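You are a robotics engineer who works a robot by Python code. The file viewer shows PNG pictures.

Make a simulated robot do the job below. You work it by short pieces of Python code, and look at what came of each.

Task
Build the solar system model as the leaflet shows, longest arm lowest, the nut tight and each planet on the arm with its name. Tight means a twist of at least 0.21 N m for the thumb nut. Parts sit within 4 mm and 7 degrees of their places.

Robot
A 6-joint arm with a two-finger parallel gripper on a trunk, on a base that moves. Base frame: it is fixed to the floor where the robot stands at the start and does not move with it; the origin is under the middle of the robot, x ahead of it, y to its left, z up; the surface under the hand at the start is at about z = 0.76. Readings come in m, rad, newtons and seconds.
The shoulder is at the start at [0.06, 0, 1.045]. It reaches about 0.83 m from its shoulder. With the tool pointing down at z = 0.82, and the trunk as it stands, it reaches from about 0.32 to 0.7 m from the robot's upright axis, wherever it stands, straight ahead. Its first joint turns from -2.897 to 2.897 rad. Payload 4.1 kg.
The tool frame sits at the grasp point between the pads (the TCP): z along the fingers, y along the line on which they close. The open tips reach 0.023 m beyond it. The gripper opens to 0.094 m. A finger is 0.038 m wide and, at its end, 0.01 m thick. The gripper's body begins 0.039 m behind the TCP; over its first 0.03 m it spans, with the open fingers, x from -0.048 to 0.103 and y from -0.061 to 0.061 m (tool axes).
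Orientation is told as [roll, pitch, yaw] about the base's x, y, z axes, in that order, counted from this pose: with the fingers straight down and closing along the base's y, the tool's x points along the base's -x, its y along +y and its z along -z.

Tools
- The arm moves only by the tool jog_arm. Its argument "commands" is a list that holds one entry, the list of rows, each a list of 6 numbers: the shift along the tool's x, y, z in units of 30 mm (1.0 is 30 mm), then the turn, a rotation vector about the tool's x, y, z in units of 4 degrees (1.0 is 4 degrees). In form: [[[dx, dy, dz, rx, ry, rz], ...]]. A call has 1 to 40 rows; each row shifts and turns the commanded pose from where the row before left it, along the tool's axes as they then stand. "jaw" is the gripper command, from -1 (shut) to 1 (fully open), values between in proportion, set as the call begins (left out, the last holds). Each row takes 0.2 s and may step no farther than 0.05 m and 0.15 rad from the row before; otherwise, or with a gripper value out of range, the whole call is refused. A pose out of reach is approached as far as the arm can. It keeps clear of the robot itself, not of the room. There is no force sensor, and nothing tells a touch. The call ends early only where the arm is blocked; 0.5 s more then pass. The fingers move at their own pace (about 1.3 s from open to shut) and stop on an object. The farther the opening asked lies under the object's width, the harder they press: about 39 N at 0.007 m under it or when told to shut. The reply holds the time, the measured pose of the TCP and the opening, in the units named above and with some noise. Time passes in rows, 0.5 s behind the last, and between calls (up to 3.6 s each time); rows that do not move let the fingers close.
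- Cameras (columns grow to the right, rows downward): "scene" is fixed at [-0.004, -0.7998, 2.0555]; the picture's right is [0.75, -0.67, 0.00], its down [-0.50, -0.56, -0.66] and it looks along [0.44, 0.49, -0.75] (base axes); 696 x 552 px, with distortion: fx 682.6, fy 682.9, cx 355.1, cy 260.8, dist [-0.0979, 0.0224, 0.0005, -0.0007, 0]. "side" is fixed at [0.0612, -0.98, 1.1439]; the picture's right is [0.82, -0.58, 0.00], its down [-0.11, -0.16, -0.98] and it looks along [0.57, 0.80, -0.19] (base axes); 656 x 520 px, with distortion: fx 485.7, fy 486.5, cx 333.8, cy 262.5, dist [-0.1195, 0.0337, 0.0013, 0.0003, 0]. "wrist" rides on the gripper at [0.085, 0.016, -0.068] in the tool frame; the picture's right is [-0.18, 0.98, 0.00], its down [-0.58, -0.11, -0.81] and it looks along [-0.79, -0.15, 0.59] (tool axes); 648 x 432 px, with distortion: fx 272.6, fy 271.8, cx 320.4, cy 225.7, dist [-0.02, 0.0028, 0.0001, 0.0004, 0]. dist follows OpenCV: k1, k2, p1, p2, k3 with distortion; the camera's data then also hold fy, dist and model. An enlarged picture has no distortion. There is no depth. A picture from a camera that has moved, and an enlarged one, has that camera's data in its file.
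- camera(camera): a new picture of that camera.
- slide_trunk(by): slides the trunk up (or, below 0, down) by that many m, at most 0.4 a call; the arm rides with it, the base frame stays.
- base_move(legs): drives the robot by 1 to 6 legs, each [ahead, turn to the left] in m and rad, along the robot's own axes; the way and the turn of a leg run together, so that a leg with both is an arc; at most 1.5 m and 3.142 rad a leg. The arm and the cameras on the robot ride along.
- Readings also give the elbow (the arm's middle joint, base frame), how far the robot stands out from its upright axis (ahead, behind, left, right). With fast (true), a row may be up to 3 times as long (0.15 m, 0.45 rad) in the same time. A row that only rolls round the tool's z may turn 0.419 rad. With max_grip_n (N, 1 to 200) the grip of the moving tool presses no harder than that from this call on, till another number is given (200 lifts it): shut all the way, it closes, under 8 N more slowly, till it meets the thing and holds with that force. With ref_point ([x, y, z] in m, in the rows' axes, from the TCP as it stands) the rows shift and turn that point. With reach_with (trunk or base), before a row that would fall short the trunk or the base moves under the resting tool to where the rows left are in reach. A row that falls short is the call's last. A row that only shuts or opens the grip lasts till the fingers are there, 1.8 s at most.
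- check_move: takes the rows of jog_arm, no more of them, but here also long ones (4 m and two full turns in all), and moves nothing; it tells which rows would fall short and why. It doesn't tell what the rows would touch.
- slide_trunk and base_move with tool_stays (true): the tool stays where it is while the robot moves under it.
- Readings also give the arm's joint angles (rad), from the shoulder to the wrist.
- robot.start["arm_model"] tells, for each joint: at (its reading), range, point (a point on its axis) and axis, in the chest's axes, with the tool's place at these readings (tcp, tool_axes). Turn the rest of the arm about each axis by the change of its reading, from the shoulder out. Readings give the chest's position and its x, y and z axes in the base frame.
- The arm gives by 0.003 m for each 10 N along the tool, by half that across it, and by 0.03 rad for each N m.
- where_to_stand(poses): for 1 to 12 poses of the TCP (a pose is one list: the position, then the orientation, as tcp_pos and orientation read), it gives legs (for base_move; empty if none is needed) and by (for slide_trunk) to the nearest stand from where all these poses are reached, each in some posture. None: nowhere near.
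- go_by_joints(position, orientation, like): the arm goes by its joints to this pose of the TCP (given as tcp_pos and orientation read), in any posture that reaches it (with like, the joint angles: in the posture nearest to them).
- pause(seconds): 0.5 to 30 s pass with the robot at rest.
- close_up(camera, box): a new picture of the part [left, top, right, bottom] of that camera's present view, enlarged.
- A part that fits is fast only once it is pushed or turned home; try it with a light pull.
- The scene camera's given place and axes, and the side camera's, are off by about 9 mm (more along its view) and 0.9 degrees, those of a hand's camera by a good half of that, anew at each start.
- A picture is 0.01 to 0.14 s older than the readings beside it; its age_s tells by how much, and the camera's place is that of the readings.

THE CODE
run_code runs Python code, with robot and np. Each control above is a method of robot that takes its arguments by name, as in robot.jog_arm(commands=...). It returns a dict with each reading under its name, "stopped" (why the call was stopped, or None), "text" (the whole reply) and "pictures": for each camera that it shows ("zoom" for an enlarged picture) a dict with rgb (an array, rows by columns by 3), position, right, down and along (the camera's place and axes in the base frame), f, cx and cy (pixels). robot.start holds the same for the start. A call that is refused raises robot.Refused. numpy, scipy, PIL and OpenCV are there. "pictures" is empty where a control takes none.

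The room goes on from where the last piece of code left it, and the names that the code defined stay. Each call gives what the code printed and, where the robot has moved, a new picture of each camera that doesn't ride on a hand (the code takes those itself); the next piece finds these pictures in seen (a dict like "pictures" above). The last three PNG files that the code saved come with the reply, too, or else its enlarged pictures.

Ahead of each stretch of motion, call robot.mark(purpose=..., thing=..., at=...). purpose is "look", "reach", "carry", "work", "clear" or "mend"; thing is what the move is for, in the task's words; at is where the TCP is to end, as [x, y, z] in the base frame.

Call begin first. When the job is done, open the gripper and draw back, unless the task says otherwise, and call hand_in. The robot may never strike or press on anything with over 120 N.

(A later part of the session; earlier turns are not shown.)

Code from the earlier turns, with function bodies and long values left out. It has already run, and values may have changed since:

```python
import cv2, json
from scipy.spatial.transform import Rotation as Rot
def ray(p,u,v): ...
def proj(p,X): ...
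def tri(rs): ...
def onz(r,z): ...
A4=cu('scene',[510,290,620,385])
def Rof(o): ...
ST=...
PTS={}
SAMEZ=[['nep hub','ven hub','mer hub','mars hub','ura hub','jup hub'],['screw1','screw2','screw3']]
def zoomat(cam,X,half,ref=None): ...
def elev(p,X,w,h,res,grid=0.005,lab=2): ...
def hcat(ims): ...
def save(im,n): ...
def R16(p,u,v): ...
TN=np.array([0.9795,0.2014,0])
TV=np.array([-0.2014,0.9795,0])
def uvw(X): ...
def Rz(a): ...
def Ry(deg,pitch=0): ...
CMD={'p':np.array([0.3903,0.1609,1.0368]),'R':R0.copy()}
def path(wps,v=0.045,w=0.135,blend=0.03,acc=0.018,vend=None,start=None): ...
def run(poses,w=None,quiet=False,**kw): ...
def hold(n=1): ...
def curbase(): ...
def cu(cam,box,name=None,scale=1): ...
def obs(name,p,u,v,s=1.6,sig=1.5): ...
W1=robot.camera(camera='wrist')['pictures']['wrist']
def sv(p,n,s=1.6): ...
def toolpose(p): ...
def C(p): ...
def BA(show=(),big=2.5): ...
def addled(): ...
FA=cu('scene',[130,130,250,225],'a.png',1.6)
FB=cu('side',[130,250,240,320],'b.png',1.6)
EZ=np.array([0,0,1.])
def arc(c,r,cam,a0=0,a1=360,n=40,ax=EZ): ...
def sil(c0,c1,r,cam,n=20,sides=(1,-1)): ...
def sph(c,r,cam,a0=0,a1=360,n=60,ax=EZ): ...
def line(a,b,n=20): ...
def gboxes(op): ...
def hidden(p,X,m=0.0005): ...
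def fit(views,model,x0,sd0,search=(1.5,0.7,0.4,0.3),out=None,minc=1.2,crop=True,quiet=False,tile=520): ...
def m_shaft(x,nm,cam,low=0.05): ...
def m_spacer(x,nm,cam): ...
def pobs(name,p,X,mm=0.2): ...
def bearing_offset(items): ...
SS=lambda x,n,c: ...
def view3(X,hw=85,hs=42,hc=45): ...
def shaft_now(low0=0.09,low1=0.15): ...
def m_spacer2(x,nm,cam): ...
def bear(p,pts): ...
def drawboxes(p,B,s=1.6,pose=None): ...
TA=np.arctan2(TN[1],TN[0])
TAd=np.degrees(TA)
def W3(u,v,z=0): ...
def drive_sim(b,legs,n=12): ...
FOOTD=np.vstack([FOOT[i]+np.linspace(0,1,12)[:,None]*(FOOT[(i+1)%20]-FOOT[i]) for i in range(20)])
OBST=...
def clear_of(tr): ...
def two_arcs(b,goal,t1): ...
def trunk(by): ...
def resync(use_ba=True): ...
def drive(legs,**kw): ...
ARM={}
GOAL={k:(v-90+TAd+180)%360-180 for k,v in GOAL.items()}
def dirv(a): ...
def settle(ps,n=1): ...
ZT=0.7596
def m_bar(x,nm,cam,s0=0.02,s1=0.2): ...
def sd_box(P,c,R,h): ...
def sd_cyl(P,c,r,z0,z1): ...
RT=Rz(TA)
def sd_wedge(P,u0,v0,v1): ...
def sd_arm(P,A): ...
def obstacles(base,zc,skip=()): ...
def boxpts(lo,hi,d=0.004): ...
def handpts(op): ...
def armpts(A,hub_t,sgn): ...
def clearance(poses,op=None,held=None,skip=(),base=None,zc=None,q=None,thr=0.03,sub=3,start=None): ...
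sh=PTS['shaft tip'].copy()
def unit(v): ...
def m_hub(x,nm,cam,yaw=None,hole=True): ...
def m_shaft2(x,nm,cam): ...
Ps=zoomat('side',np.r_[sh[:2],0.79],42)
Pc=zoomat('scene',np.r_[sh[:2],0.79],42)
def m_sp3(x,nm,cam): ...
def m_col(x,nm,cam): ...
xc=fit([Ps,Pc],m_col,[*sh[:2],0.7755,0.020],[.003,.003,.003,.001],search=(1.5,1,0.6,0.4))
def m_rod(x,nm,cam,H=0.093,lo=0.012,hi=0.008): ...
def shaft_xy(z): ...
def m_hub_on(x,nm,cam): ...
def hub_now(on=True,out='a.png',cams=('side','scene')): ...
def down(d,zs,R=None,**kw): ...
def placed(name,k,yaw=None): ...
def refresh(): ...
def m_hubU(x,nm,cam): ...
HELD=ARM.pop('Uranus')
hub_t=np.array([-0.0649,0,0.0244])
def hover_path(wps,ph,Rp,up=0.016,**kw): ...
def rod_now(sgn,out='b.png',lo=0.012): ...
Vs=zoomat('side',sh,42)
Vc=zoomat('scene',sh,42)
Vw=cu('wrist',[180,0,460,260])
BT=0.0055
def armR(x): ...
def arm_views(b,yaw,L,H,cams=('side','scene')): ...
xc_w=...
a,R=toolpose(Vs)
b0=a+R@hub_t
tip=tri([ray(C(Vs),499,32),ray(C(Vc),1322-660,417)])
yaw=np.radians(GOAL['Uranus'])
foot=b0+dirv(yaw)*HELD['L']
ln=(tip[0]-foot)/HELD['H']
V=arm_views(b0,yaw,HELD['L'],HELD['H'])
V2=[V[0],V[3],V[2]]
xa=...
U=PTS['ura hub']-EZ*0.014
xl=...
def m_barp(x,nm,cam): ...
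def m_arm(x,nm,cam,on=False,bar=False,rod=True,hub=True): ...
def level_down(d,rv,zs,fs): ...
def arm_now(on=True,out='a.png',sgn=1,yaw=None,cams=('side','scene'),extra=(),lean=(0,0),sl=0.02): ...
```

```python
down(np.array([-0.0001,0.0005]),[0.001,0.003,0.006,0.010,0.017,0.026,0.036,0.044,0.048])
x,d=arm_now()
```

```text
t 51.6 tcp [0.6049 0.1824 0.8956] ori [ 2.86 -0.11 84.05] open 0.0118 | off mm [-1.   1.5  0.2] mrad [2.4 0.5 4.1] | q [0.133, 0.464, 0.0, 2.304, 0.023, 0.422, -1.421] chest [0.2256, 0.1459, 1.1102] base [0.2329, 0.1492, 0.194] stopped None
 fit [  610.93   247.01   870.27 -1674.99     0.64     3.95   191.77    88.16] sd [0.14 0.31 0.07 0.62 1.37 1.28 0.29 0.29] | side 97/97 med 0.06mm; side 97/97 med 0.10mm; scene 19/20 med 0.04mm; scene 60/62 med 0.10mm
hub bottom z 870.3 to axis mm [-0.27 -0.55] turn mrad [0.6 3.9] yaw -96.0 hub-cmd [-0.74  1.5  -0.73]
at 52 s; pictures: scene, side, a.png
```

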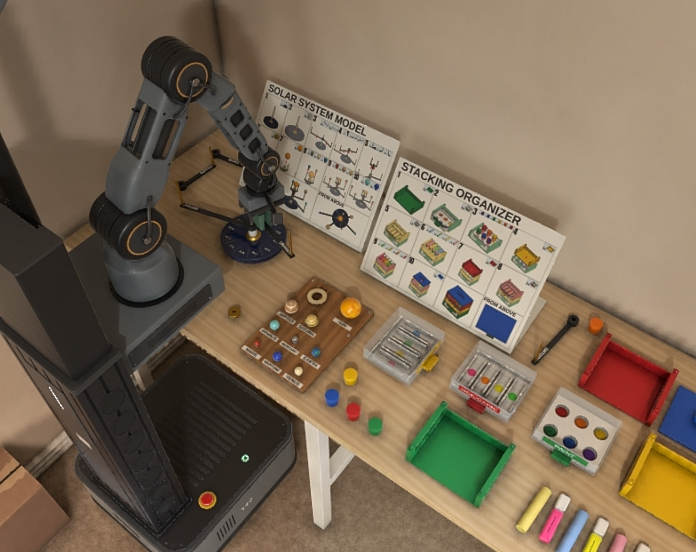

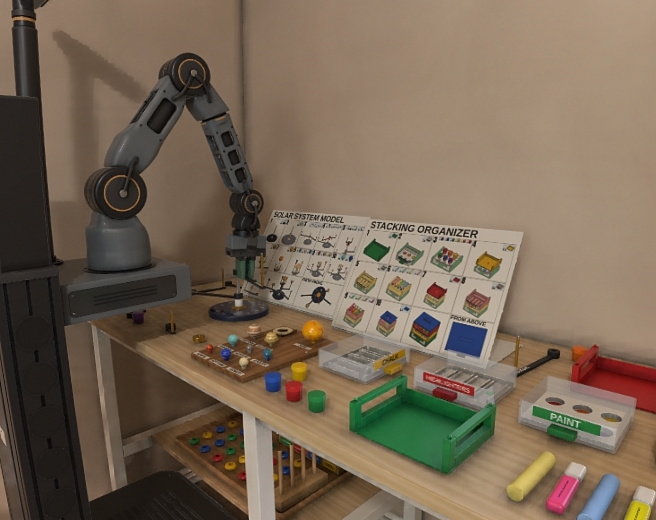

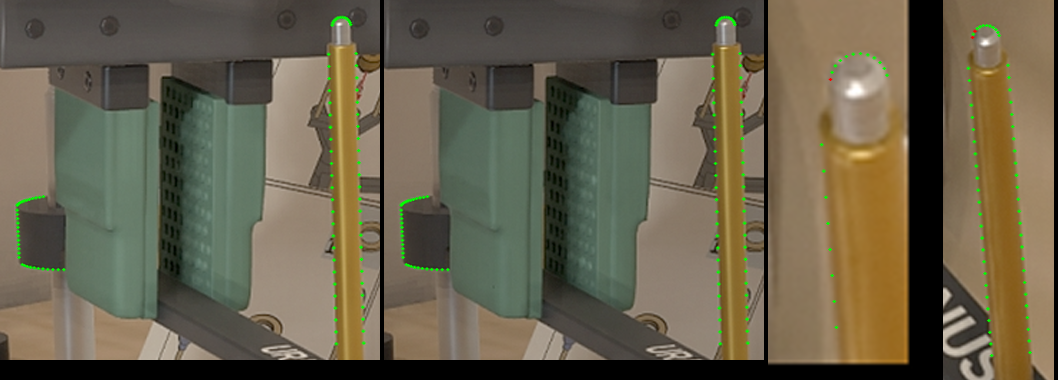

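```python
down(np.array([-0.0003,-0.0005]),[0.004,0.012,0.022,0.033,0.043,0.050,0.0535,0.0552])
x,d=arm_now()
X=np.r_[sh[:2],0.815];save(elev(zoomat('side',X,40),X,0.06,0.05,0.0001),'b.png')
```

```text
t 53.5 tcp [0.606  0.1818 0.8419] ori [ 2.75 -0.23 84.17] open 0.0118 | off mm [0.4 1.4 1.7] mrad [ 4.2 -1.7  6.1] | q [0.136, 0.646, 0.0, 2.265, 0.047, 0.276, -1.45] chest [0.2255, 0.1462, 1.1102] base [0.2329, 0.1492, 0.194] stopped None
 fit [  611.71   247.92   815.41 -1671.6     49.63   -25.98   191.76    98.57] sd [0.27 0.61 0.16 0.72 5.61 3.36 0.3  1.31] | side 95/97 med 0.17mm; side 96/97 med 0.17mm; scene 22/22 med 0.12mm; scene 59/62 med 0.12mm
hub bottom z 815.4 to axis mm [-1.16 -1.61] turn mrad [ 49.6 -26. ] yaw -95.8 hub-cmd [ 0.34  2.91 -0.39]
at 54 s; pictures: scene, side, a.png, b.png
```

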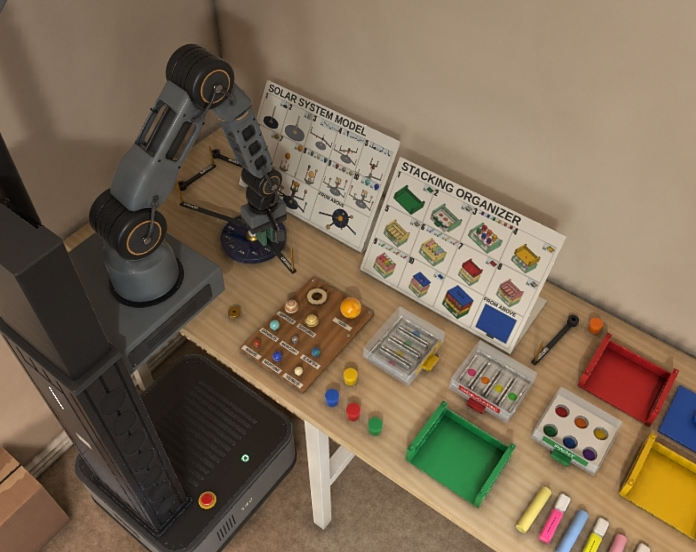

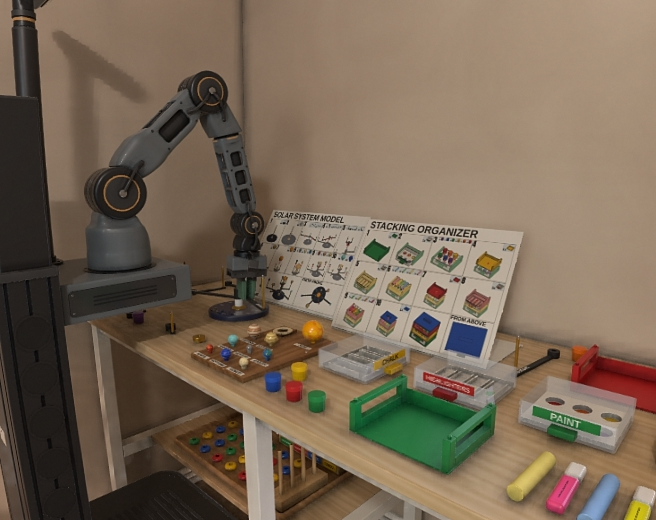

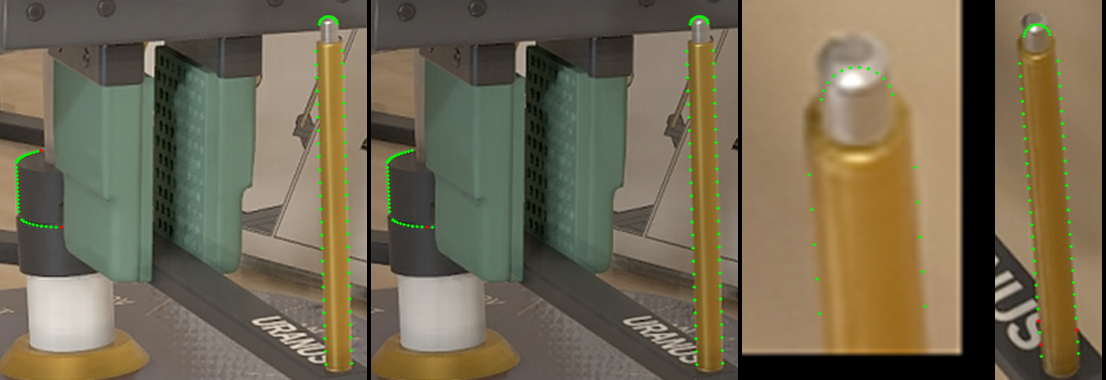

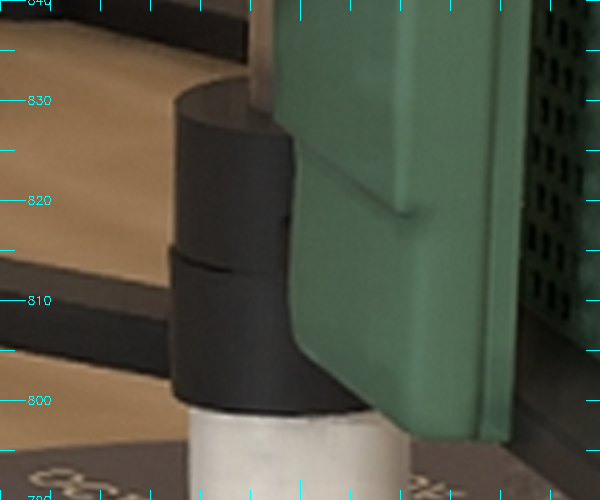

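```python
robot.mark(purpose='clear',thing='Uranus arm',at=[0.58,0.2,1.0])
run(hold(1),w=0.026)
placed('Uranus',1)
Sc=cu('scene',[520,300,600,375]);Sd=cu('side',[490,325,575,392])
hs=onz(R16(A4,631,267),ZT+0.014);tp_=onz(R16(A4,343,472),ZT+0.083);d_=(tp_-hs)[:2];print(hs,tp_,np.linalg.norm(d_))
xs=fit([Sc,Sd],m_arm,[*hs[:2],ZT,np.arctan2(d_[1],d_[0]),0,0,np.linalg.norm(d_),0.083],[.003,.003,.002,.03,.0005,.0005,.004,.002],search=(3,2,1,0.6,0.4),out='a.png')
ARM['Saturn']=dict(hub=xs[:3]+EZ*0.014,yaw=xs[3],L=xs[6],H=xs[7]);print(uvw(xs[:3]),np.degrees(xs[3]-TA))
b0=curbase()[0];b0=(b0[0],b0[1],b0[2])
def B3(u,v,h): return np.r_[W3(u,v)[:2],TA+np.radians(h)]
def show(tr): 
    e=tr[-1];print('end u,v,h',uvw(np.r_[e[:2],0])[:2].round(3),round(np.degrees(e[2]-TA),1),{k:float(v) for k,v in clear_of(tr).items()})
for legs in([[-0.30,1.2]],[[-0.33,1.25]],[[-0.08,0],[-0.26,1.4]],[[-0.35,1.35]]): show(drive_sim(b0,legs))
```

```text
t 54.5 tcp [0.6062 0.1817 0.8419] ori [ 2.69 -0.34 83.65] open 0.0257 | off mm [0.6 1.3 1.7] mrad [ 6.  -2.9 -2.9] | q [0.136, 0.646, 0.0, 2.267, 0.047, 0.276, -1.442] chest [0.2258, 0.1462, 1.1102] base [0.233, 0.1492, 0.194] stopped None
[ 1.0137 -0.4626  0.7736] [ 0.8578 -0.4717  0.8426] 0.15614443298103745
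 fit [ 1014.09  -462.58   759.03 -3080.2      0.03    -0.     156.8     81.89] sd [0.07 0.04 0.05 0.49 0.47 0.49 0.15 0.16] | scene 167/174 med 0.08mm; side 122/134 med 0.06mm
[ 0.9001 -0.6573  0.759 ] -188.1015310793407
end u,v,h [ 0.017 -0.061] 68.6 {'left leg': 0.061, 'mid leg': 0.097, 'wall': 0.106, 'right leg': 0.683, 'carton': 0.008}
end u,v,h [-0.    -0.082] 71.5 {'left leg': 0.061, 'mid leg': 0.097, 'wall': 0.108, 'right leg': 0.671, 'carton': 0.008}
end u,v,h [-0.013 -0.056] 80.1 {'left leg': 0.077, 'mid leg': 0.097, 'wall': 0.1, 'right leg': 0.712, 'carton': 0.0}
end u,v,h [-0.003 -0.104] 77.2 {'left leg': 0.06, 'mid leg': 0.097, 'wall': 0.108, 'right leg': 0.658, 'carton': 0.008}
at 55 s; pictures: scene, side, a.png
```

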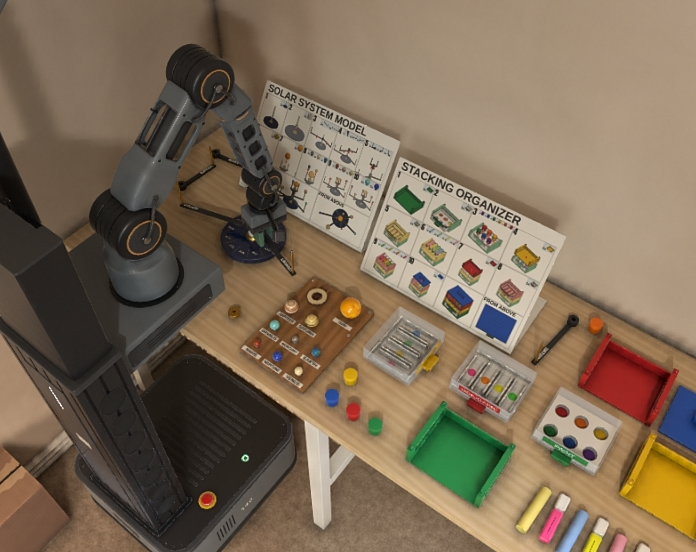

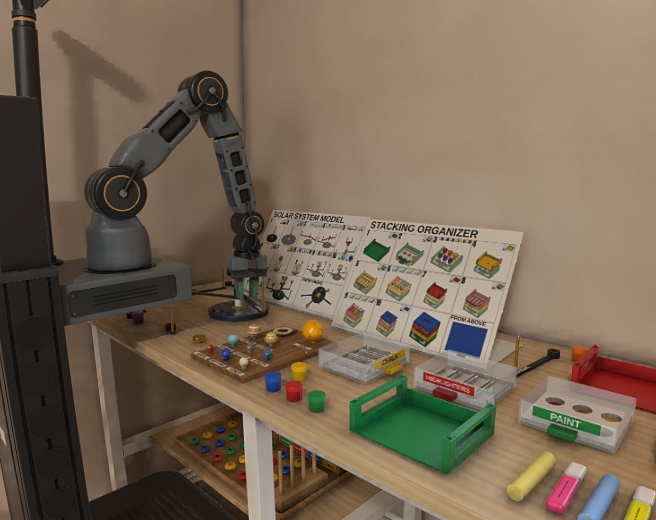

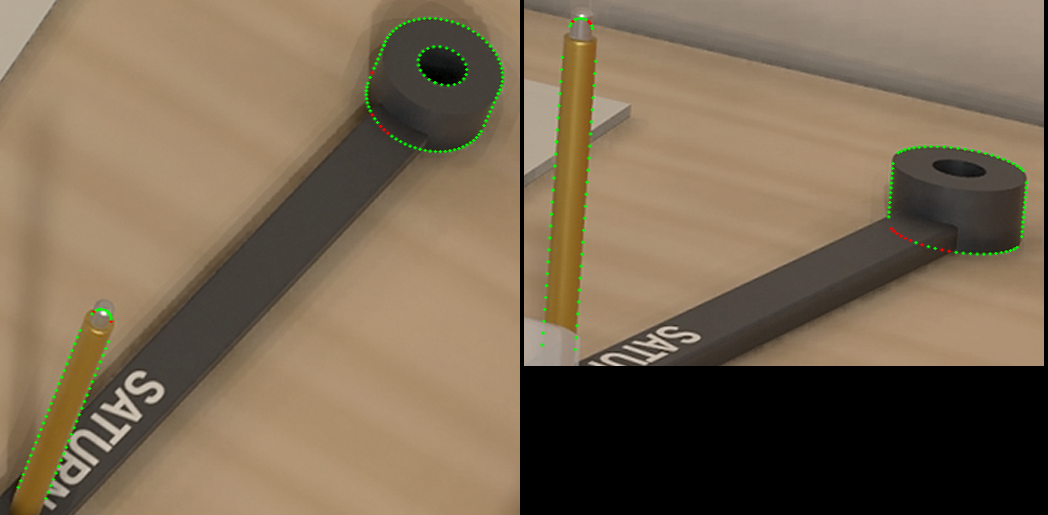

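```python
ARM['Saturn'].update(H=0.0832,L=0.1565)
pic=cu('scene',[40,330,330,552]);im=pic['rgb'].copy();im=(255*(im/255.)**0.6).astype(np.uint8)
for z,col in((0.252,(0,255,255)),(0.05,(255,255,0))):
    P=np.c_[FOOTD@Rz(b0[2])[:2,:2].T+b0[:2],np.full(len(FOOTD),z)]
    for u,v in proj(C(pic),P): cv2.circle(im,(int(u),int(v)),1,col,-1)
save(im,'a.png')
from scipy.optimize import differential_evolution
def minclear(tr):
    c,s=np.cos(tr[:,2]-TA)[:,None],np.sin(tr[:,2]-TA)[:,None];U=(tr[:,:2]@TN[:2])[:,None]+FOOTD[:,0]*c-FOOTD[:,1]*s;Vv=(tr[:,:2]@TV[:2])[:,None]+FOOTD[:,0]*s+FOOTD[:,1]*c
    return min(np.hypot(np.maximum(0,np.maximum(u0-U,U-u1)),np.maximum(0,np.maximum(v0-Vv,Vv-v1))).min() for u0,u1,v0,v1 in OBST.values())
SAT=ARM['Saturn']['hub']+0.112*dirv(ARM['Saturn']['yaw'])
def mk(x): return [[x[0],x[1]],[x[2],x[3]],[0,x[4]],[x[5],x[6]]]
def cost(x):
    tr=drive_sim(b0,mk(x),8);e=tr[-1];shd=e[:2]+0.06*dirv(e[2])[:2];dist=np.linalg.norm(SAT[:2]-shd)
    return -min(minclear(tr),0.055)*30+max(0,dist-0.575)*40+0.15*(abs(x[1])+abs(x[3])+abs(x[4])+abs(x[6]))+0.3*(abs(x[0])+abs(x[2])+abs(x[5]))+max(0,-0.08-(tr[:,:2]@TN[:2]).min())*10
s=differential_evolution(cost,[(-0.15,0),(0,0.7),(-0.5,-0.1),(0,1),(-2.8,-1),(0.3,0.9),(0,1.3)],seed=1,maxiter=120,popsize=14,tol=1e-4)
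legsS=np.round(mk(s.x),3).tolist();print(legsS)
for k in range(1,5): show(drive_sim(b0,legsS[:k]))
```

```text
[[-0.0, 0.278], [-0.391, 0.577], [0.0, -1.972], [0.625, 0.022]]
end u,v,h [0.251 0.098] 15.8 {'left leg': 0.044, 'mid leg': 0.097, 'wall': 0.102, 'right leg': 0.849, 'carton': 0.042}
end u,v,h [-0.075 -0.108] 48.8 {'left leg': 0.044, 'mid leg': 0.097, 'wall': 0.102, 'right leg': 0.699, 'carton': 0.04}
end u,v,h [-0.075 -0.108] -64.2 {'left leg': 0.044, 'mid leg': 0.097, 'wall': 0.102, 'right leg': 0.674, 'carton': 0.04}
end u,v,h [ 0.203 -0.668] -62.9 {'left leg': 0.044, 'mid leg': 0.042, 'wall': 0.102, 'right leg': 0.142, 'carton': 0.04}
at 55 s; pictures: a.png
```

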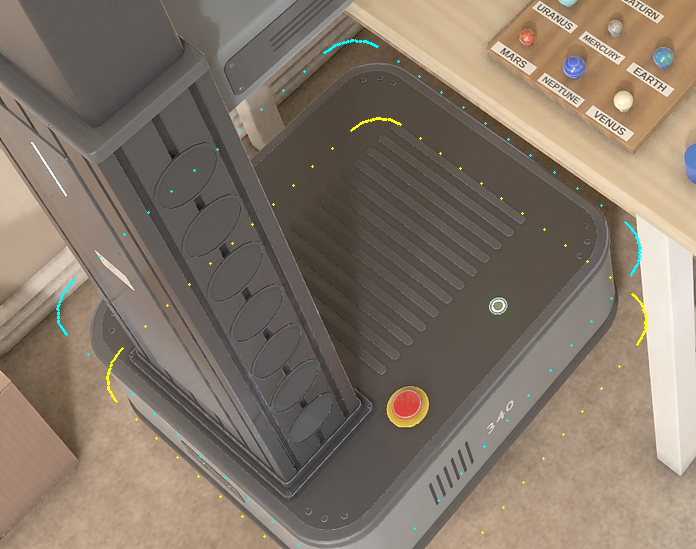

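```python
q4=[(0.255-0.06+0.06*np.cos(a),0.228-0.06+0.06*np.sin(a)) for a in np.linspace(0,np.pi/2,5)]+[(0.09,0.268)]
FOOT=np.array(q4);FOOT=np.vstack([FOOT,FOOT[::-1]*[-1,1],FOOT*[-1,-1],FOOT[::-1]*[1,-1]]);n_=len(FOOT)
FOOTD=np.vstack([FOOT[i]+np.linspace(0,1,8)[:,None]*(FOOT[(i+1)%n_]-FOOT[i]) for i in range(n_)])
W1.update(tp=np.array([0.3418,0.2307,0.8387]),tR=Rof([-0.002,0,-0.001]),op=0.046)
for uv in[(173,14),(184,28),(9,118),(21,128)]: print('foot',uvw(onz(ray(C(W1),*uv),0)))
def mk(x): return [[x[0],x[1]],[0,x[2]],[x[3],x[4]]]
def cost(x):
    tr=drive_sim(b0,mk(x),10);e=tr[-1];shd=e[:2]+0.06*dirv(e[2])[:2];dist=np.linalg.norm(SAT[:2]-shd)
    return -min(minclear(tr),0.06)*20+max(0,dist-0.575)*40+0.15*(abs(x[1])+abs(x[2])+abs(x[4]))+0.3*(abs(x[0])+abs(x[3]))+max(0,-0.08-(tr[:,:2]@TN[:2]).min())*10+max(0,-0.63-e[:2]@TV[:2])*10
s=differential_evolution(cost,[(-0.5,-0.1),(0,1.5),(-2.9,-1),(0.3,0.9),(0,1.3)],seed=1,maxiter=100,popsize=14,tol=1e-4)
legsS=np.round(mk(s.x),3).tolist();print(legsS)
for k in range(1,4): show(drive_sim(b0,legsS[:k]))
```

```text
foot [ 0.3676 -0.2769  0.    ]
foot [ 0.4053 -0.2735  0.    ]
foot [ 0.3653 -1.096   0.    ]
foot [ 0.408  -1.1048 -0.    ]
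[[-0.1, 0.0], [0.0, -1.0], [0.35, 0.001]]
end u,v,h [0.151 0.098] -0.2 {'left leg': 0.095, 'mid leg': 0.101, 'wall': 0.149, 'right leg': 0.86, 'carton': 0.0}
end u,v,h [0.151 0.098] -57.4 {'left leg': 0.095, 'mid leg': 0.101, 'wall': 0.1, 'right leg': 0.832, 'carton': 0.0}
end u,v,h [ 0.339 -0.197] -57.4 {'left leg': 0.095, 'mid leg': 0.0, 'wall': 0.1, 'right leg': 0.522, 'carton': 0.0}
at 55 s; pictures: none, as the robot has not moved
```

```python
OBST['right leg']=(0.365,0.98,-1.14,-1.095)
def cost(x):
    tr=drive_sim(b0,mk(x),10);e=tr[-1];shd=e[:2]+0.06*dirv(e[2])[:2];dist=np.linalg.norm(SAT[:2]-shd)
    return -min(minclear(tr),0.065)*100+max(0,dist-0.575)*20+0.15*(abs(x[1])+abs(x[2])+abs(x[4]))+0.3*(abs(x[0])+abs(x[3]))+max(0,-0.08-(tr[:,:2]@TN[:2]).min())*10+max(0,-0.65-e[:2]@TV[:2])*10
s=differential_evolution(cost,[(-0.5,-0.25),(0.6,1.5),(-2.9,-1.6),(0.4,0.9),(0,1.3)],seed=1,maxiter=100,popsize=14,tol=1e-4)
legsS=np.round(mk(s.x),3).tolist();print(legsS)
for k in range(1,4): show(drive_sim(b0,legsS[:k]))
e=drive_sim(b0,legsS)[-1];print(np.linalg.norm(SAT[:2]-e[:2]-0.06*dirv(e[2])[:2]))
```

```text
[[-0.285, 1.23], [0.0, -2.9], [0.626, 0.702]]
end u,v,h [ 0.032 -0.056] 70.3 {'left leg': 0.095, 'mid leg': 0.101, 'wall': 0.141, 'right leg': 0.775, 'carton': 0.047}
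end u,v,h [ 0.032 -0.056] -95.8 {'left leg': 0.095, 'mid leg': 0.083, 'wall': 0.141, 'right leg': 0.775, 'carton': 0.047}
end u,v,h [ 0.183 -0.65 ] -55.6 {'left leg': 0.095, 'mid leg': 0.05, 'wall': 0.141, 'right leg': 0.216, 'carton': 0.047}
0.575295189222268
at 55 s; pictures: none, as the robot has not moved
```

```python
legsS=[[-0.32,1.2],[0,-2.77],[0.61,0.68]]
for k in range(1,4): show(drive_sim(b0,legsS[:k]))
p0=CMD['p'];tp_=np.r_[b0[:2],1.02]+Rz(b0[2])@[0.30,0.12,0]
ps=path([(p0+[0,-0.006,0.135],Ry(GOAL['Uranus']+180)),(tp_,Ry(TAd+45))]);clearance(ps,op=0.026)
run(ps,w=0.030)
robot.mark(purpose='reach',thing='Saturn arm',at=[float(SAT[0]),float(SAT[1]),0.783])
drive(legsS[:2])
W=robot.camera(camera='wrist')['pictures']['wrist'];sv(W,'a.png',1.5)
```

```text
end u,v,h [ 0.002 -0.072] 68.6 {'left leg': 0.095, 'mid leg': 0.101, 'wall': 0.142, 'right leg': 0.769, 'carton': 0.043}
end u,v,h [ 0.002 -0.072] -90.1 {'left leg': 0.095, 'mid leg': 0.1, 'wall': 0.142, 'right leg': 0.769, 'carton': 0.043}
end u,v,h [ 0.2   -0.636] -51.1 {'left leg': 0.095, 'mid leg': 0.05, 'wall': 0.142, 'right leg': 0.206, 'carton': 0.043}
IK err 0.0000 qmin [-0.46 -0.06  0.    2.28 -0.    0.31 -1.42] qmax [ 0.15  0.59  0.    2.48  0.02  0.73 -0.32]
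  near: fingers-Uranus arm 5.4@0, camera-Uranus arm 12.7@0, body-shaft 13.8@0, fingers-shaft 26.0@4
t 57.0 tcp [0.4948 0.3245 1.0197] ori [-0.06 -0.23 56.38] open 0.0299 | off mm [-1.2  1.1 -0.3] mrad [ 2.8 -3.  -4.2] | q [-0.475, -0.066, 0.0, 2.478, -0.003, 0.726, -0.307] chest [0.2257, 0.1462, 1.1102] base [0.2329, 0.1492, 0.194] stopped None
t 66.8 tcp [ 0.2099 -0.3276  1.0191] ori [ -0.11   0.   -31.57] open 0.0299 | off mm [0. 0. 0.] mrad [0. 0. 0.] | q [-0.475, -0.065, 0.0, 2.478, -0.003, 0.728, -0.311] chest [0.0233, -0.0653, 1.1092] base [0.026, -0.0651, -1.338] stopped None
stand u,v [ 0.0124 -0.069 ] heading to table -88.3 chest ((0.0233, -0.0653, np.float64(-1.340272501028796)), 1.1092)
at 67 s; pictures: scene, side, a.png
```

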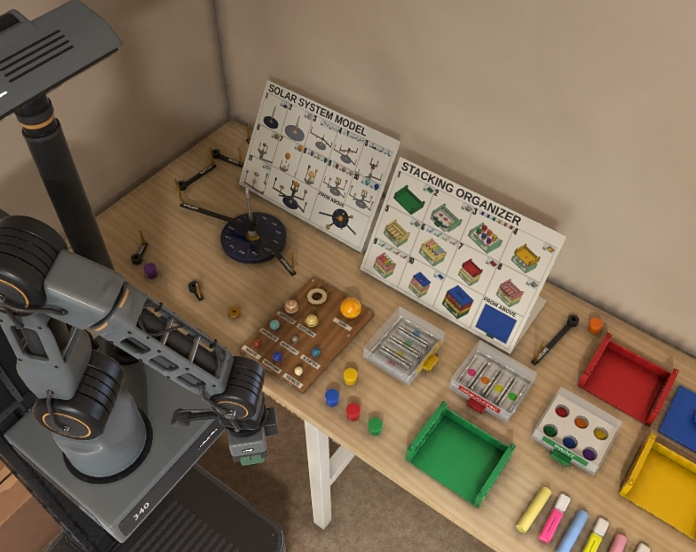

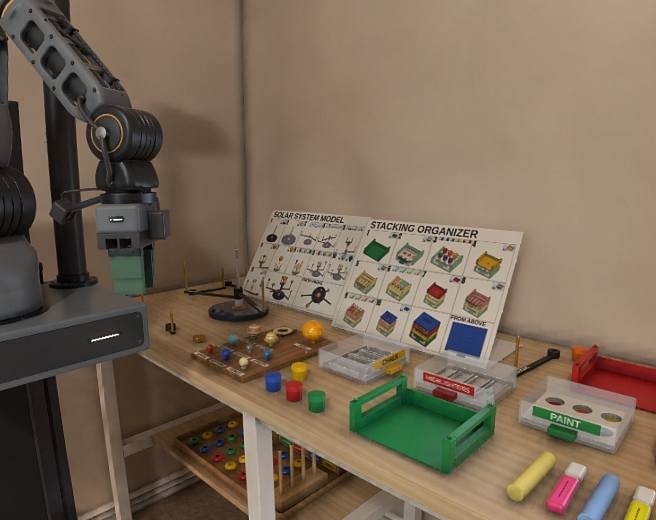

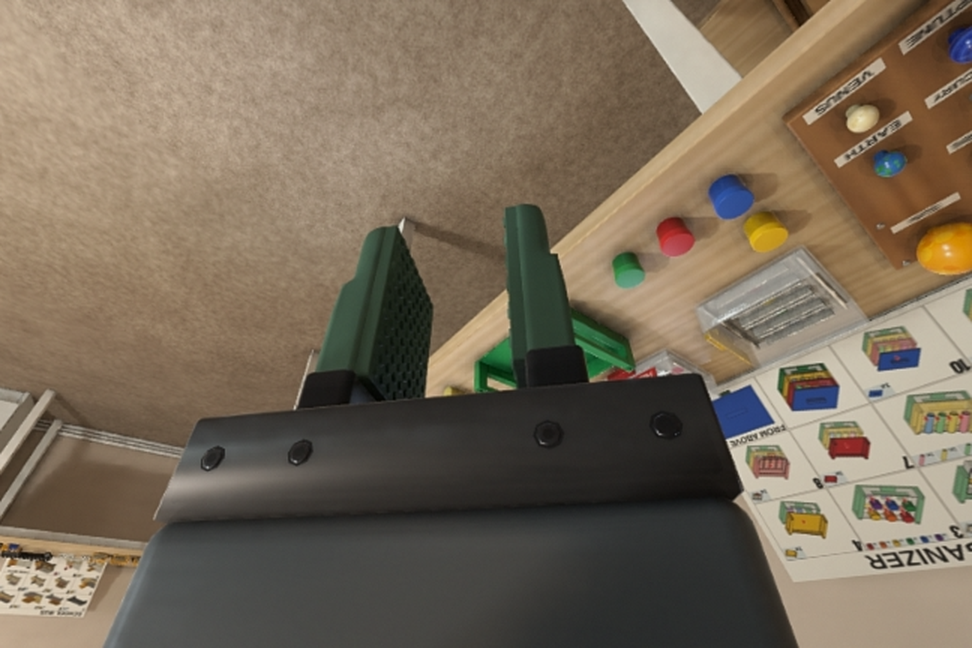

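```python
b1=curbase()[0];leg=[[0.61,0.61]];show(drive_sim(b1,leg))
drive(leg)
A=ARM['Saturn'];D=0.105;g=A['hub']+D*dirv(A['yaw']);g[2]=ZT+0.0235;Rg=Ry(np.degrees(A['yaw'])+180)
ps=hover_path([(g+[-0.02,-0.01,0.12],Rg)],g+EZ*0.025,Rg,up=0.03);q=clearance(ps)
clearance([(g,Rg)],start=ps[-1],q=q);
for nm,uv,z in[('red tray corner',(950,392),0.82),('red tray near',(722,772),0.82),('orange',(845,300),0.79),('clear box',(295,765),0.80),('leaflet2 foot',(45,580),0.77),('plate',(380,98),0.765)]: print(nm,uvw(onz(R16(A4,*uv),z)))
print(uvw(g))
```

```text
end u,v,h [ 0.206 -0.636] -53.5 {'left leg': 0.321, 'mid leg': 0.039, 'wall': 0.324, 'right leg': 0.21, 'carton': 0.131}
t 70.3 tcp [ 0.6242 -0.6926  1.0186] ori [-0.11 -0.06  2.35] open 0.0299 | off mm [0. 0. 0.] mrad [0. 0. 0.] | q [-0.476, -0.065, 0.0, 2.477, -0.003, 0.728, -0.309] chest [0.3231, -0.5808, 1.1083] base [0.3255, -0.5789, -0.747] stopped None
stand u,v [ 0.2022 -0.6326] heading to table -54.4 chest ((0.3231, -0.5808, np.float64(-0.7476295485871474)), 1.1083)
IK err 0.0000 qmin [-1.02 -0.04  0.    1.2  -0.    0.65 -0.28] qmax [-0.51  1.16  0.    2.46  0.    0.83  0.21]
  near: body-leaflet2 15.5@15, fingers-Saturn arm 21.6@15, body-Saturn arm 23.1@15, fingers-table 25.5@15
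IK err 0.0000 qmin [-1.02  1.22  0.    1.16  0.    0.76  0.21] qmax [-1.02  1.22  0.    1.16  0.    0.76  0.21]
  near: fingers-table 0.5@0, fingers-Saturn arm 7.9@0, body-leaflet2 15.4@0, camera-Saturn arm 21.6@0, body-Saturn arm 22.6@0, wrist-leaflet2 27.5@0
red tray corner [ 0.873  -0.7401  0.82  ]
red tray near [ 0.7391 -0.7398  0.82  ]
orange [ 0.9092 -0.7066  0.79  ]
clear box [ 0.6949 -0.6575  0.8   ]
leaflet2 foot [ 0.7265 -0.5811  0.77  ]
plate [ 0.9181 -0.58    0.765 ]
[ 0.7962 -0.6425  0.7831]
at 70 s; pictures: scene, side
```

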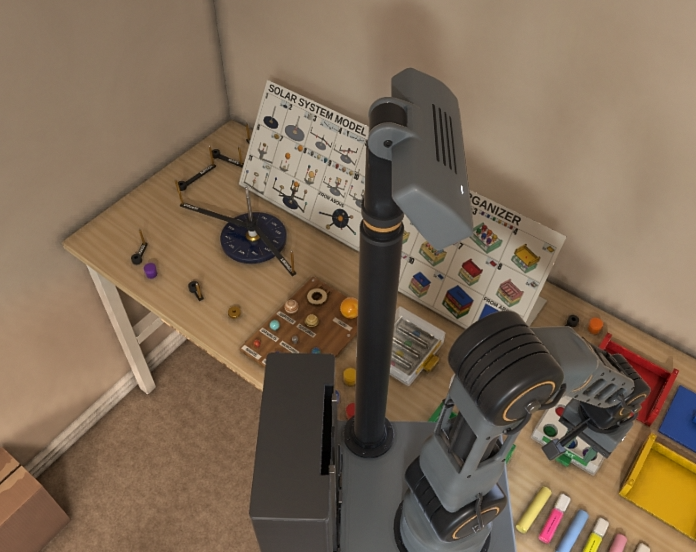

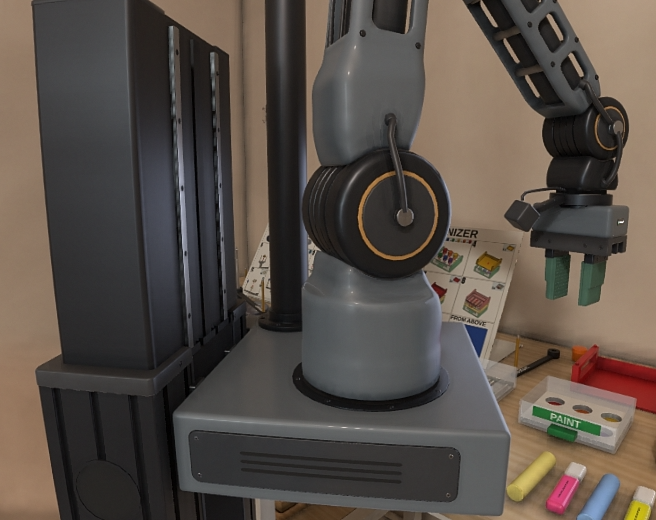

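```python
E1=cu('scene',[490,215,600,330]);E2=cu('side',[440,215,600,385])
save(hcat([E1['rgb'],E2['rgb']]),'a.png')
Wl=cu('wrist',[330,120,648,330],'b.png',1.3)
```

```text
at 70 s; pictures: a.png, b.png
```

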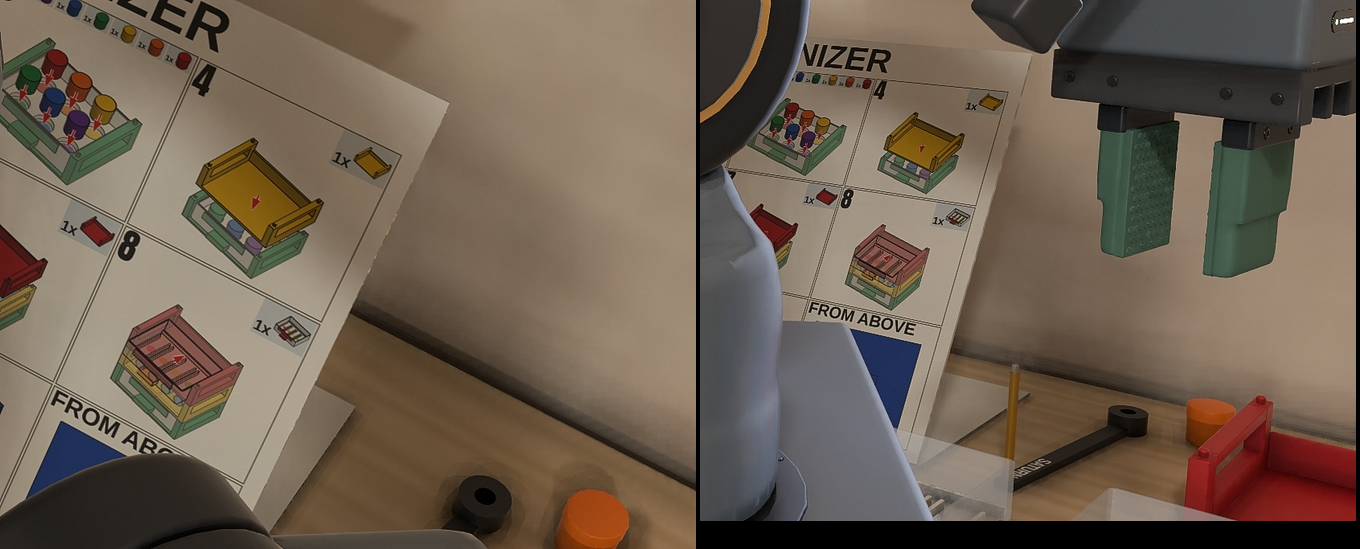

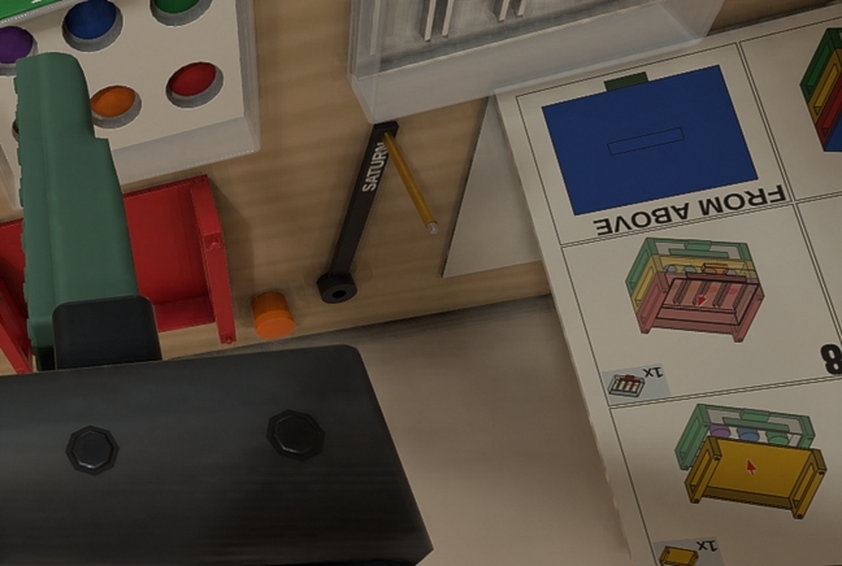

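```python
for a_,b_ in(((449,103),(333,53)),((400,155),(308,91))):
    X,e=tri([ray(C(E1),*a_),ray(C(E2),*b_)]);print(uvw(X),e)
addled()
obs('sat hub',Wl,340,293,s=1.3,sig=2);obs('sat hub',E1,485,496,s=1,sig=1);obs('sat hub',E2,428,411,s=1,sig=1);SAMEZ[0].append('sat hub')
obs('sat tip',Wl,434,230,s=1.3,sig=2);obs('sat tip',E2,315,366,s=1,sig=1.5);obs('sat tip',A4,344,470,sig=2.5) if 'tp' in A4 else None
for i,(u,v) in enumerate([(1277,98),(1226,93),(1114,80),(1070,77)]): obs('T:s%d'%(i+1),E2,u-700,v,s=1,sig=1)
BA(show=['sat hub','sat tip','shaft tip','collar'])
```

```text
[ 0.8796 -0.58    1.0244] [np.float64(0.00046940405657322373), np.float64(0.0004694040565733313)]
[ 0.8635 -0.5708  0.9982] [np.float64(0.0003073543084027092), np.float64(0.0003073543084026145)]
scene no lamp
side lamp off mm [ 0.37 -1.37]
scene [-1.3  6.1  0.2] [-0.132  0.734 -0.405] sd [0.9 0.9 1. ] [0.03 0.03 0.04]
side [ 5.3 -1.7  8.6] [ 0.791 -0.035  0.196] sd [0.7 0.6 0.7] [0.03 0.03 0.03]
wrist [ 5.6  2.5 -6.3] [ 0.417 -0.331  0.067] sd [0.2 0.3 0.3] [0.05 0.05 0.04]
last stop [ 0.17 -0.08  0.3  -0.01 -0.17 -0.25]
collar [0.6105 0.2466 0.7753] [0.3 0.4 0.4]
sat hub [ 1.0129 -0.4626  0.7734] [0.9 0.7 0.5]
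sat tip [ 0.8594 -0.4706  0.8401] [1.3 0.9 1.3]
shaft tip [0.6107 0.2468 0.9463] [0.3 0.3 0.4]
cost 75.7 275
at 70 s; pictures: 269_zoom.png, 270_zoom.png
```

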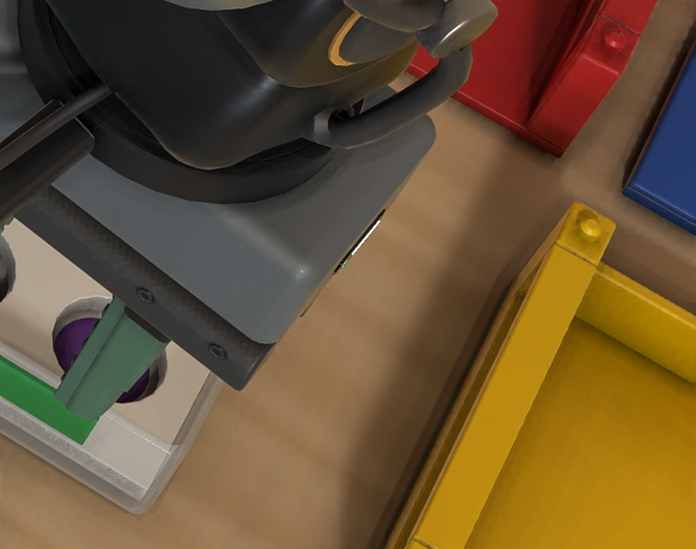

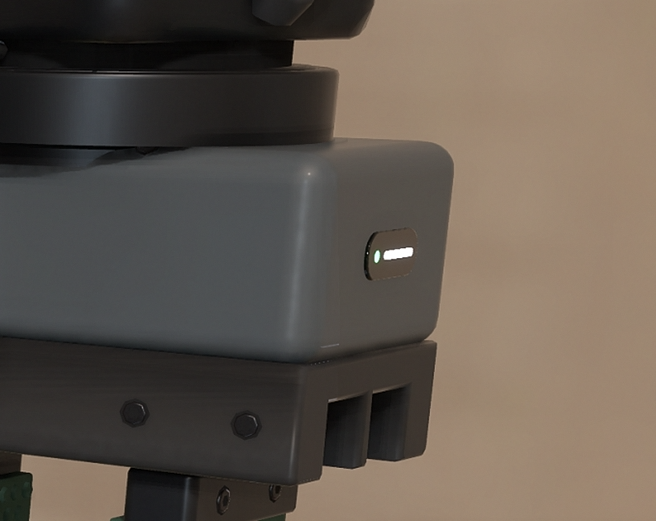

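```python
_obst=obstacles
def obstacles(base,zc,skip=()):
    O=_obst(base,zc,skip);O['leaflet2']=lambda P:sd_wedge(P,0.725,-0.582,-0.14)
    O['red tray']=lambda P:sd_box(P,W3(0.806,-0.83,0.79),RT,np.array([0.07,0.095,0.035]));O['clear box']=lambda P:sd_box(P,W3(0.63,-0.58,0.78),RT,np.array([0.075,0.085,0.025]))
    return O
A['hub'][:2]=[1.0134,-0.4626]
D=0.092;g=A['hub']+D*dirv(A['yaw']);g[2]=ZT+0.0233
ps=path([(g-TV*0.025+[-0.01,0,0.13],Rg),(g-TV*0.012+[0,0,0.06],Rg),(g+EZ*0.025,Rg)],acc=0.012,blend=0.02);q=clearance(ps)
run(settle(ps))
def m_bar(x,nm,cam,s0=0.02,s1=0.2):
    e=dirv(x[3]);f=np.cross(EZ,e);h=np.array(x[:3]);s=np.sign((cam-h)@f)
    return line(h+e*s0-f*s*0.0059+EZ*0.005,h+e*s1-f*s*0.0059+EZ*0.005,50)+line(h+e*s0+f*s*0.0059+EZ*0.005,h+e*s1+f*s*0.0059+EZ*0.005,50)
Wn=cu('wrist',[160,0,480,260])
x=fit([Wn],lambda x,n,c:m_bar(x,n,c,0.03,0.14),[*A['hub'][:2],ZT,A['yaw']],[.0005,.002,.0003,.01],search=(1.5,1,0.6,0.3),minc=0.8,tile=430)
save(hcat([Wn['rgb'],fit.img]),'a.png')
a,R=toolpose(Wn);print('bar at grasp in tool',R.T@(x[:3]+D*dirv(x[3])-a),np.degrees(x[3]-A['yaw']))
addled()
```

```text
IK err 0.0000 qmin [-1.02 -0.04  0.    1.12 -0.    0.67 -0.28] qmax [-0.51  1.2   0.    2.46  0.    0.91  0.21]
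  near: body-leaflet2 10.1@13, wrist-leaflet2 19.0@13, fingers-Saturn arm 21.4@13, fingers-table 25.3@13, camera-Saturn arm 27.1@13, fingers-leaflet2 29.8@13
t 73.7 tcp [ 0.9221 -0.4685  0.808 ] ori [-0.11  0.23  3.27] open 0.0299 | off mm [ 0.5 -0.3  0.1] mrad [-2.2  3.9 -4.4] | q [-1.016, 1.206, 0.0, 1.114, -0.002, 0.827, 0.215] chest [0.3235, -0.5809, 1.1083] base [0.3255, -0.5788, -0.747] stopped None
 fit [ 1013.4   -464.48   759.7  -3101.96] sd [0.5  0.16 0.34 1.37] | wrist 63/96 med 0.21mm
bar at grasp in tool [0.0003 0.0006 0.0483] -1.2463820305638003
scene no lamp
side lamp off mm [-1.12  0.67]
at 74 s; pictures: scene, side, a.png
```

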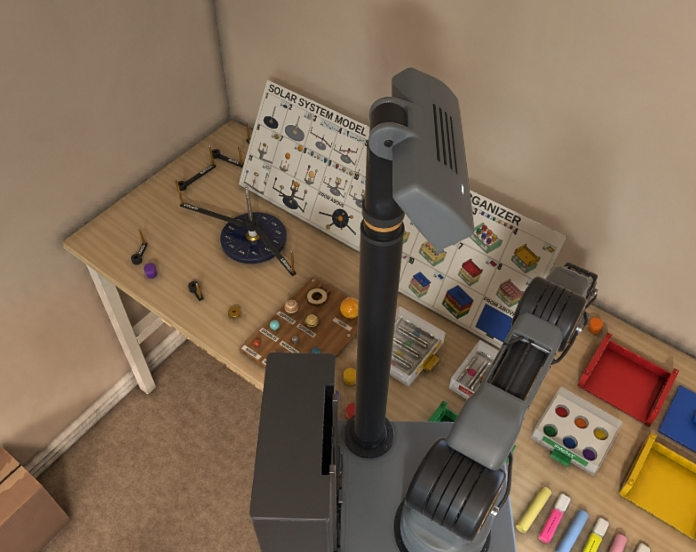

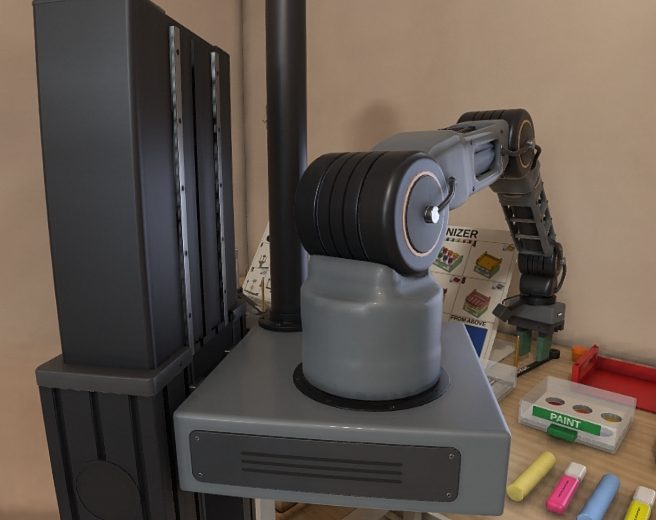

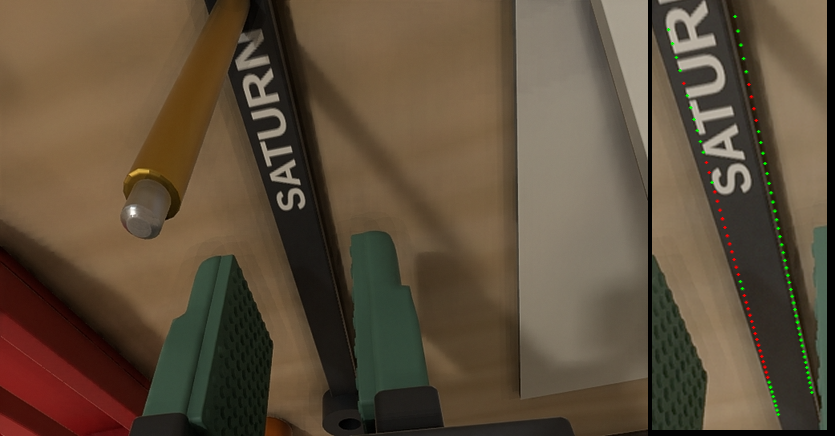

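```python
run(path([(CMD['p']-EZ*0.0247,Rg)],v=0.015,acc=0.008))
robot.mark(purpose='carry',thing='Saturn arm',at=[0.526,0.283,0.853])
run(hold(1),w=0)
addled()
X=ST['pos']+ST['R']@[-0.04,0,0.02];Vs=zoomat('side',X,45);Wn2=cu('wrist',[160,0,480,260])
xu=fit([Vs],m_hub,[*A['hub'],0.01286,0.0052,0,0],[.002,.002,.002,.0001,.0001,.003,.003],search=(2,1,0.6,0.4),tile=300)
a,R=toolpose(Vs);print('hub top in tool',R.T@(xu[:3]-a))
save(hcat([Vs['rgb'],Wn2['rgb']]),'a.png')
```

```text
t 74.8 tcp [ 0.9227 -0.4696  0.7837] ori [-0.11  0.23  3.27] open 0.0299 | off mm [ 1.1 -1.4  0.5] mrad [-2.2  3.9 -4.4] | q [-1.016, 1.264, 0.0, 1.077, -0.002, 0.803, 0.213] chest [0.3234, -0.5809, 1.1083] base [0.3255, -0.5788, -0.747] stopped None
t 75.7 tcp [ 0.9227 -0.4695  0.7834] ori [-0.11  0.23  3.27] open 0.0116 | off mm [ 1.1 -1.3  0.2] mrad [-2.2  3.9 -4.4] | q [-1.016, 1.265, 0.0, 1.077, -0.002, 0.803, 0.213] chest [0.3234, -0.5809, 1.1083] base [0.3255, -0.5788, -0.747] stopped None
scene no lamp
side lamp off mm [-2.64  0.16]
 fit [1013.19 -462.23  772.71   12.85    5.2     0.16   -0.23] sd [1.6  0.87 0.64 0.07 0.1  2.72 2.77] | side 50/58 med 0.02mm
hub top in tool [-0.0908  0.0021  0.0103]
at 76 s; pictures: scene, side, a.png
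```

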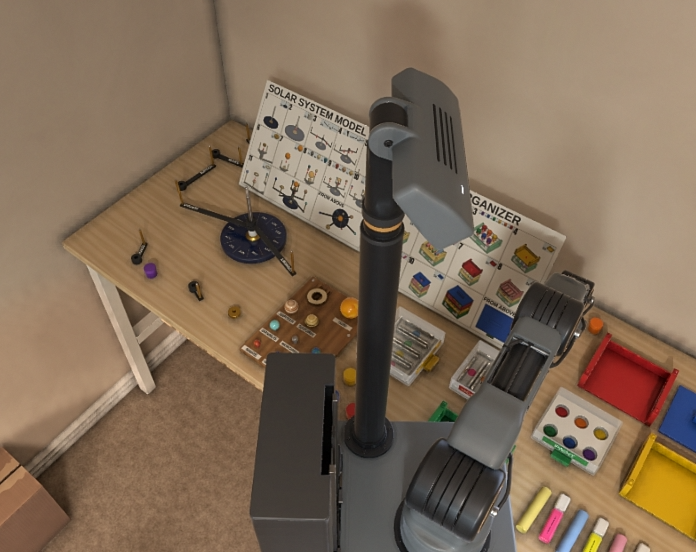

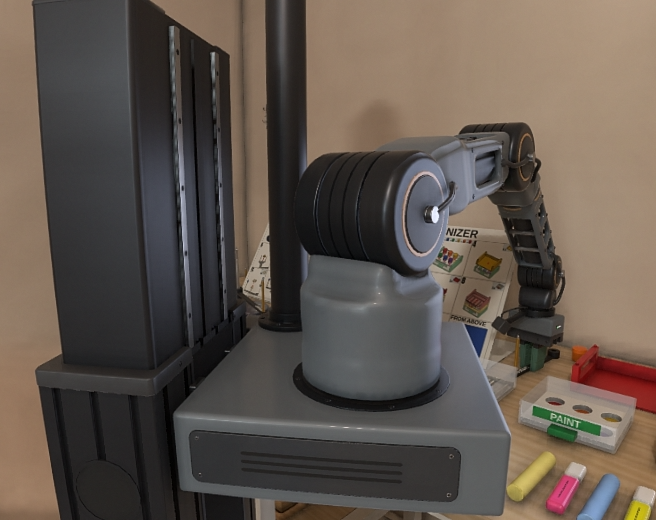

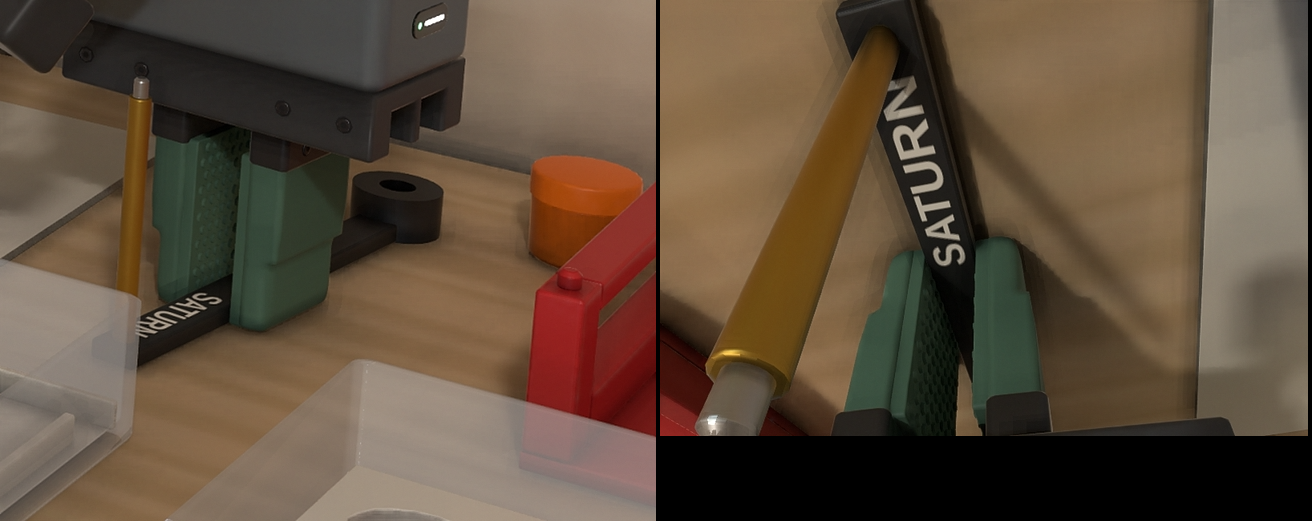

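```python
HELD=ARM.pop('Saturn');hub_t=np.array([-0.0915,0,0.0240]);HP=armpts(HELD,hub_t,1)
b1=curbase()[0];p0=CMD['p'];Rrel=GOAL['Saturn']-180-TAd
tp_=np.r_[b1[:2],1.012]+Rz(b1[2])@[0.325,0.07,0];Rt=Ry(np.degrees(b1[2])+Rrel)
ps=path([(p0-TV*0.003+[0,0,0.03],Rg),(p0-TV*0.03+[-0.01,0,0.13],Rg),(p0+(tp_-p0)*[0.45,0.45,0]+[0,0,0.22],Ry(-25)),(tp_,Rt)],acc=0.014,blend=0.02);clearance(ps,held=HP)
run(ps)
def turn_arc(b,goal):
    d_=goal[:2]-np.array(b[:2]);ph_=np.arctan2(d_[1],d_[0]);h0=2*ph_-goal[2];t=goal[2]-h0;c=np.linalg.norm(d_)
    return [[0,float(h0-b[2])],[float(c/np.sinc(t/2/np.pi)),float(t)]]
leg=[[-0.60,-0.61]];show(drive_sim(b1,leg));b2=drive_sim(b1,leg)[-1];F1=B3(0.255,0.105,0)
print(turn_arc(b2,F1));show(drive_sim(b2,turn_arc(b2,F1)))
```

```text
IK err 0.0000 qmin [-1.01 -0.03  0.    1.11 -0.    0.71  0.17] qmax [-0.26  1.23  0.    2.46  0.    0.91  0.87]
  near: held-table 4.0@0, fingers-table 5.0@0, body-leaflet2 10.5@0, wrist-leaflet2 16.3@0
t 79.6 tcp [ 0.6109 -0.7499  1.0123] ori [  0.     0.06 -77.75] open 0.0116 | off mm [1.5 0.5 0.3] mrad [ 1.   0.2 -0.8] | q [-0.258, -0.021, 0.0, 2.459, 0.003, 0.707, 0.866] chest [0.3234, -0.581, 1.1083] base [0.3255, -0.5788, -0.747] stopped None
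end u,v,h [ 0.016 -0.073] -89.4 {'left leg': 0.322, 'mid leg': 0.039, 'wall': 0.331, 'right leg': 0.216, 'carton': 0.134}
[[0, 2.8390618768704723], [0.31889750956255797, -1.2792087724771315]]
end u,v,h [0.255 0.105] 0.0 {'left leg': 0.087, 'mid leg': 0.089, 'wall': 0.135, 'right leg': 0.765, 'carton': 0.043}
at 80 s; pictures: scene, side
```

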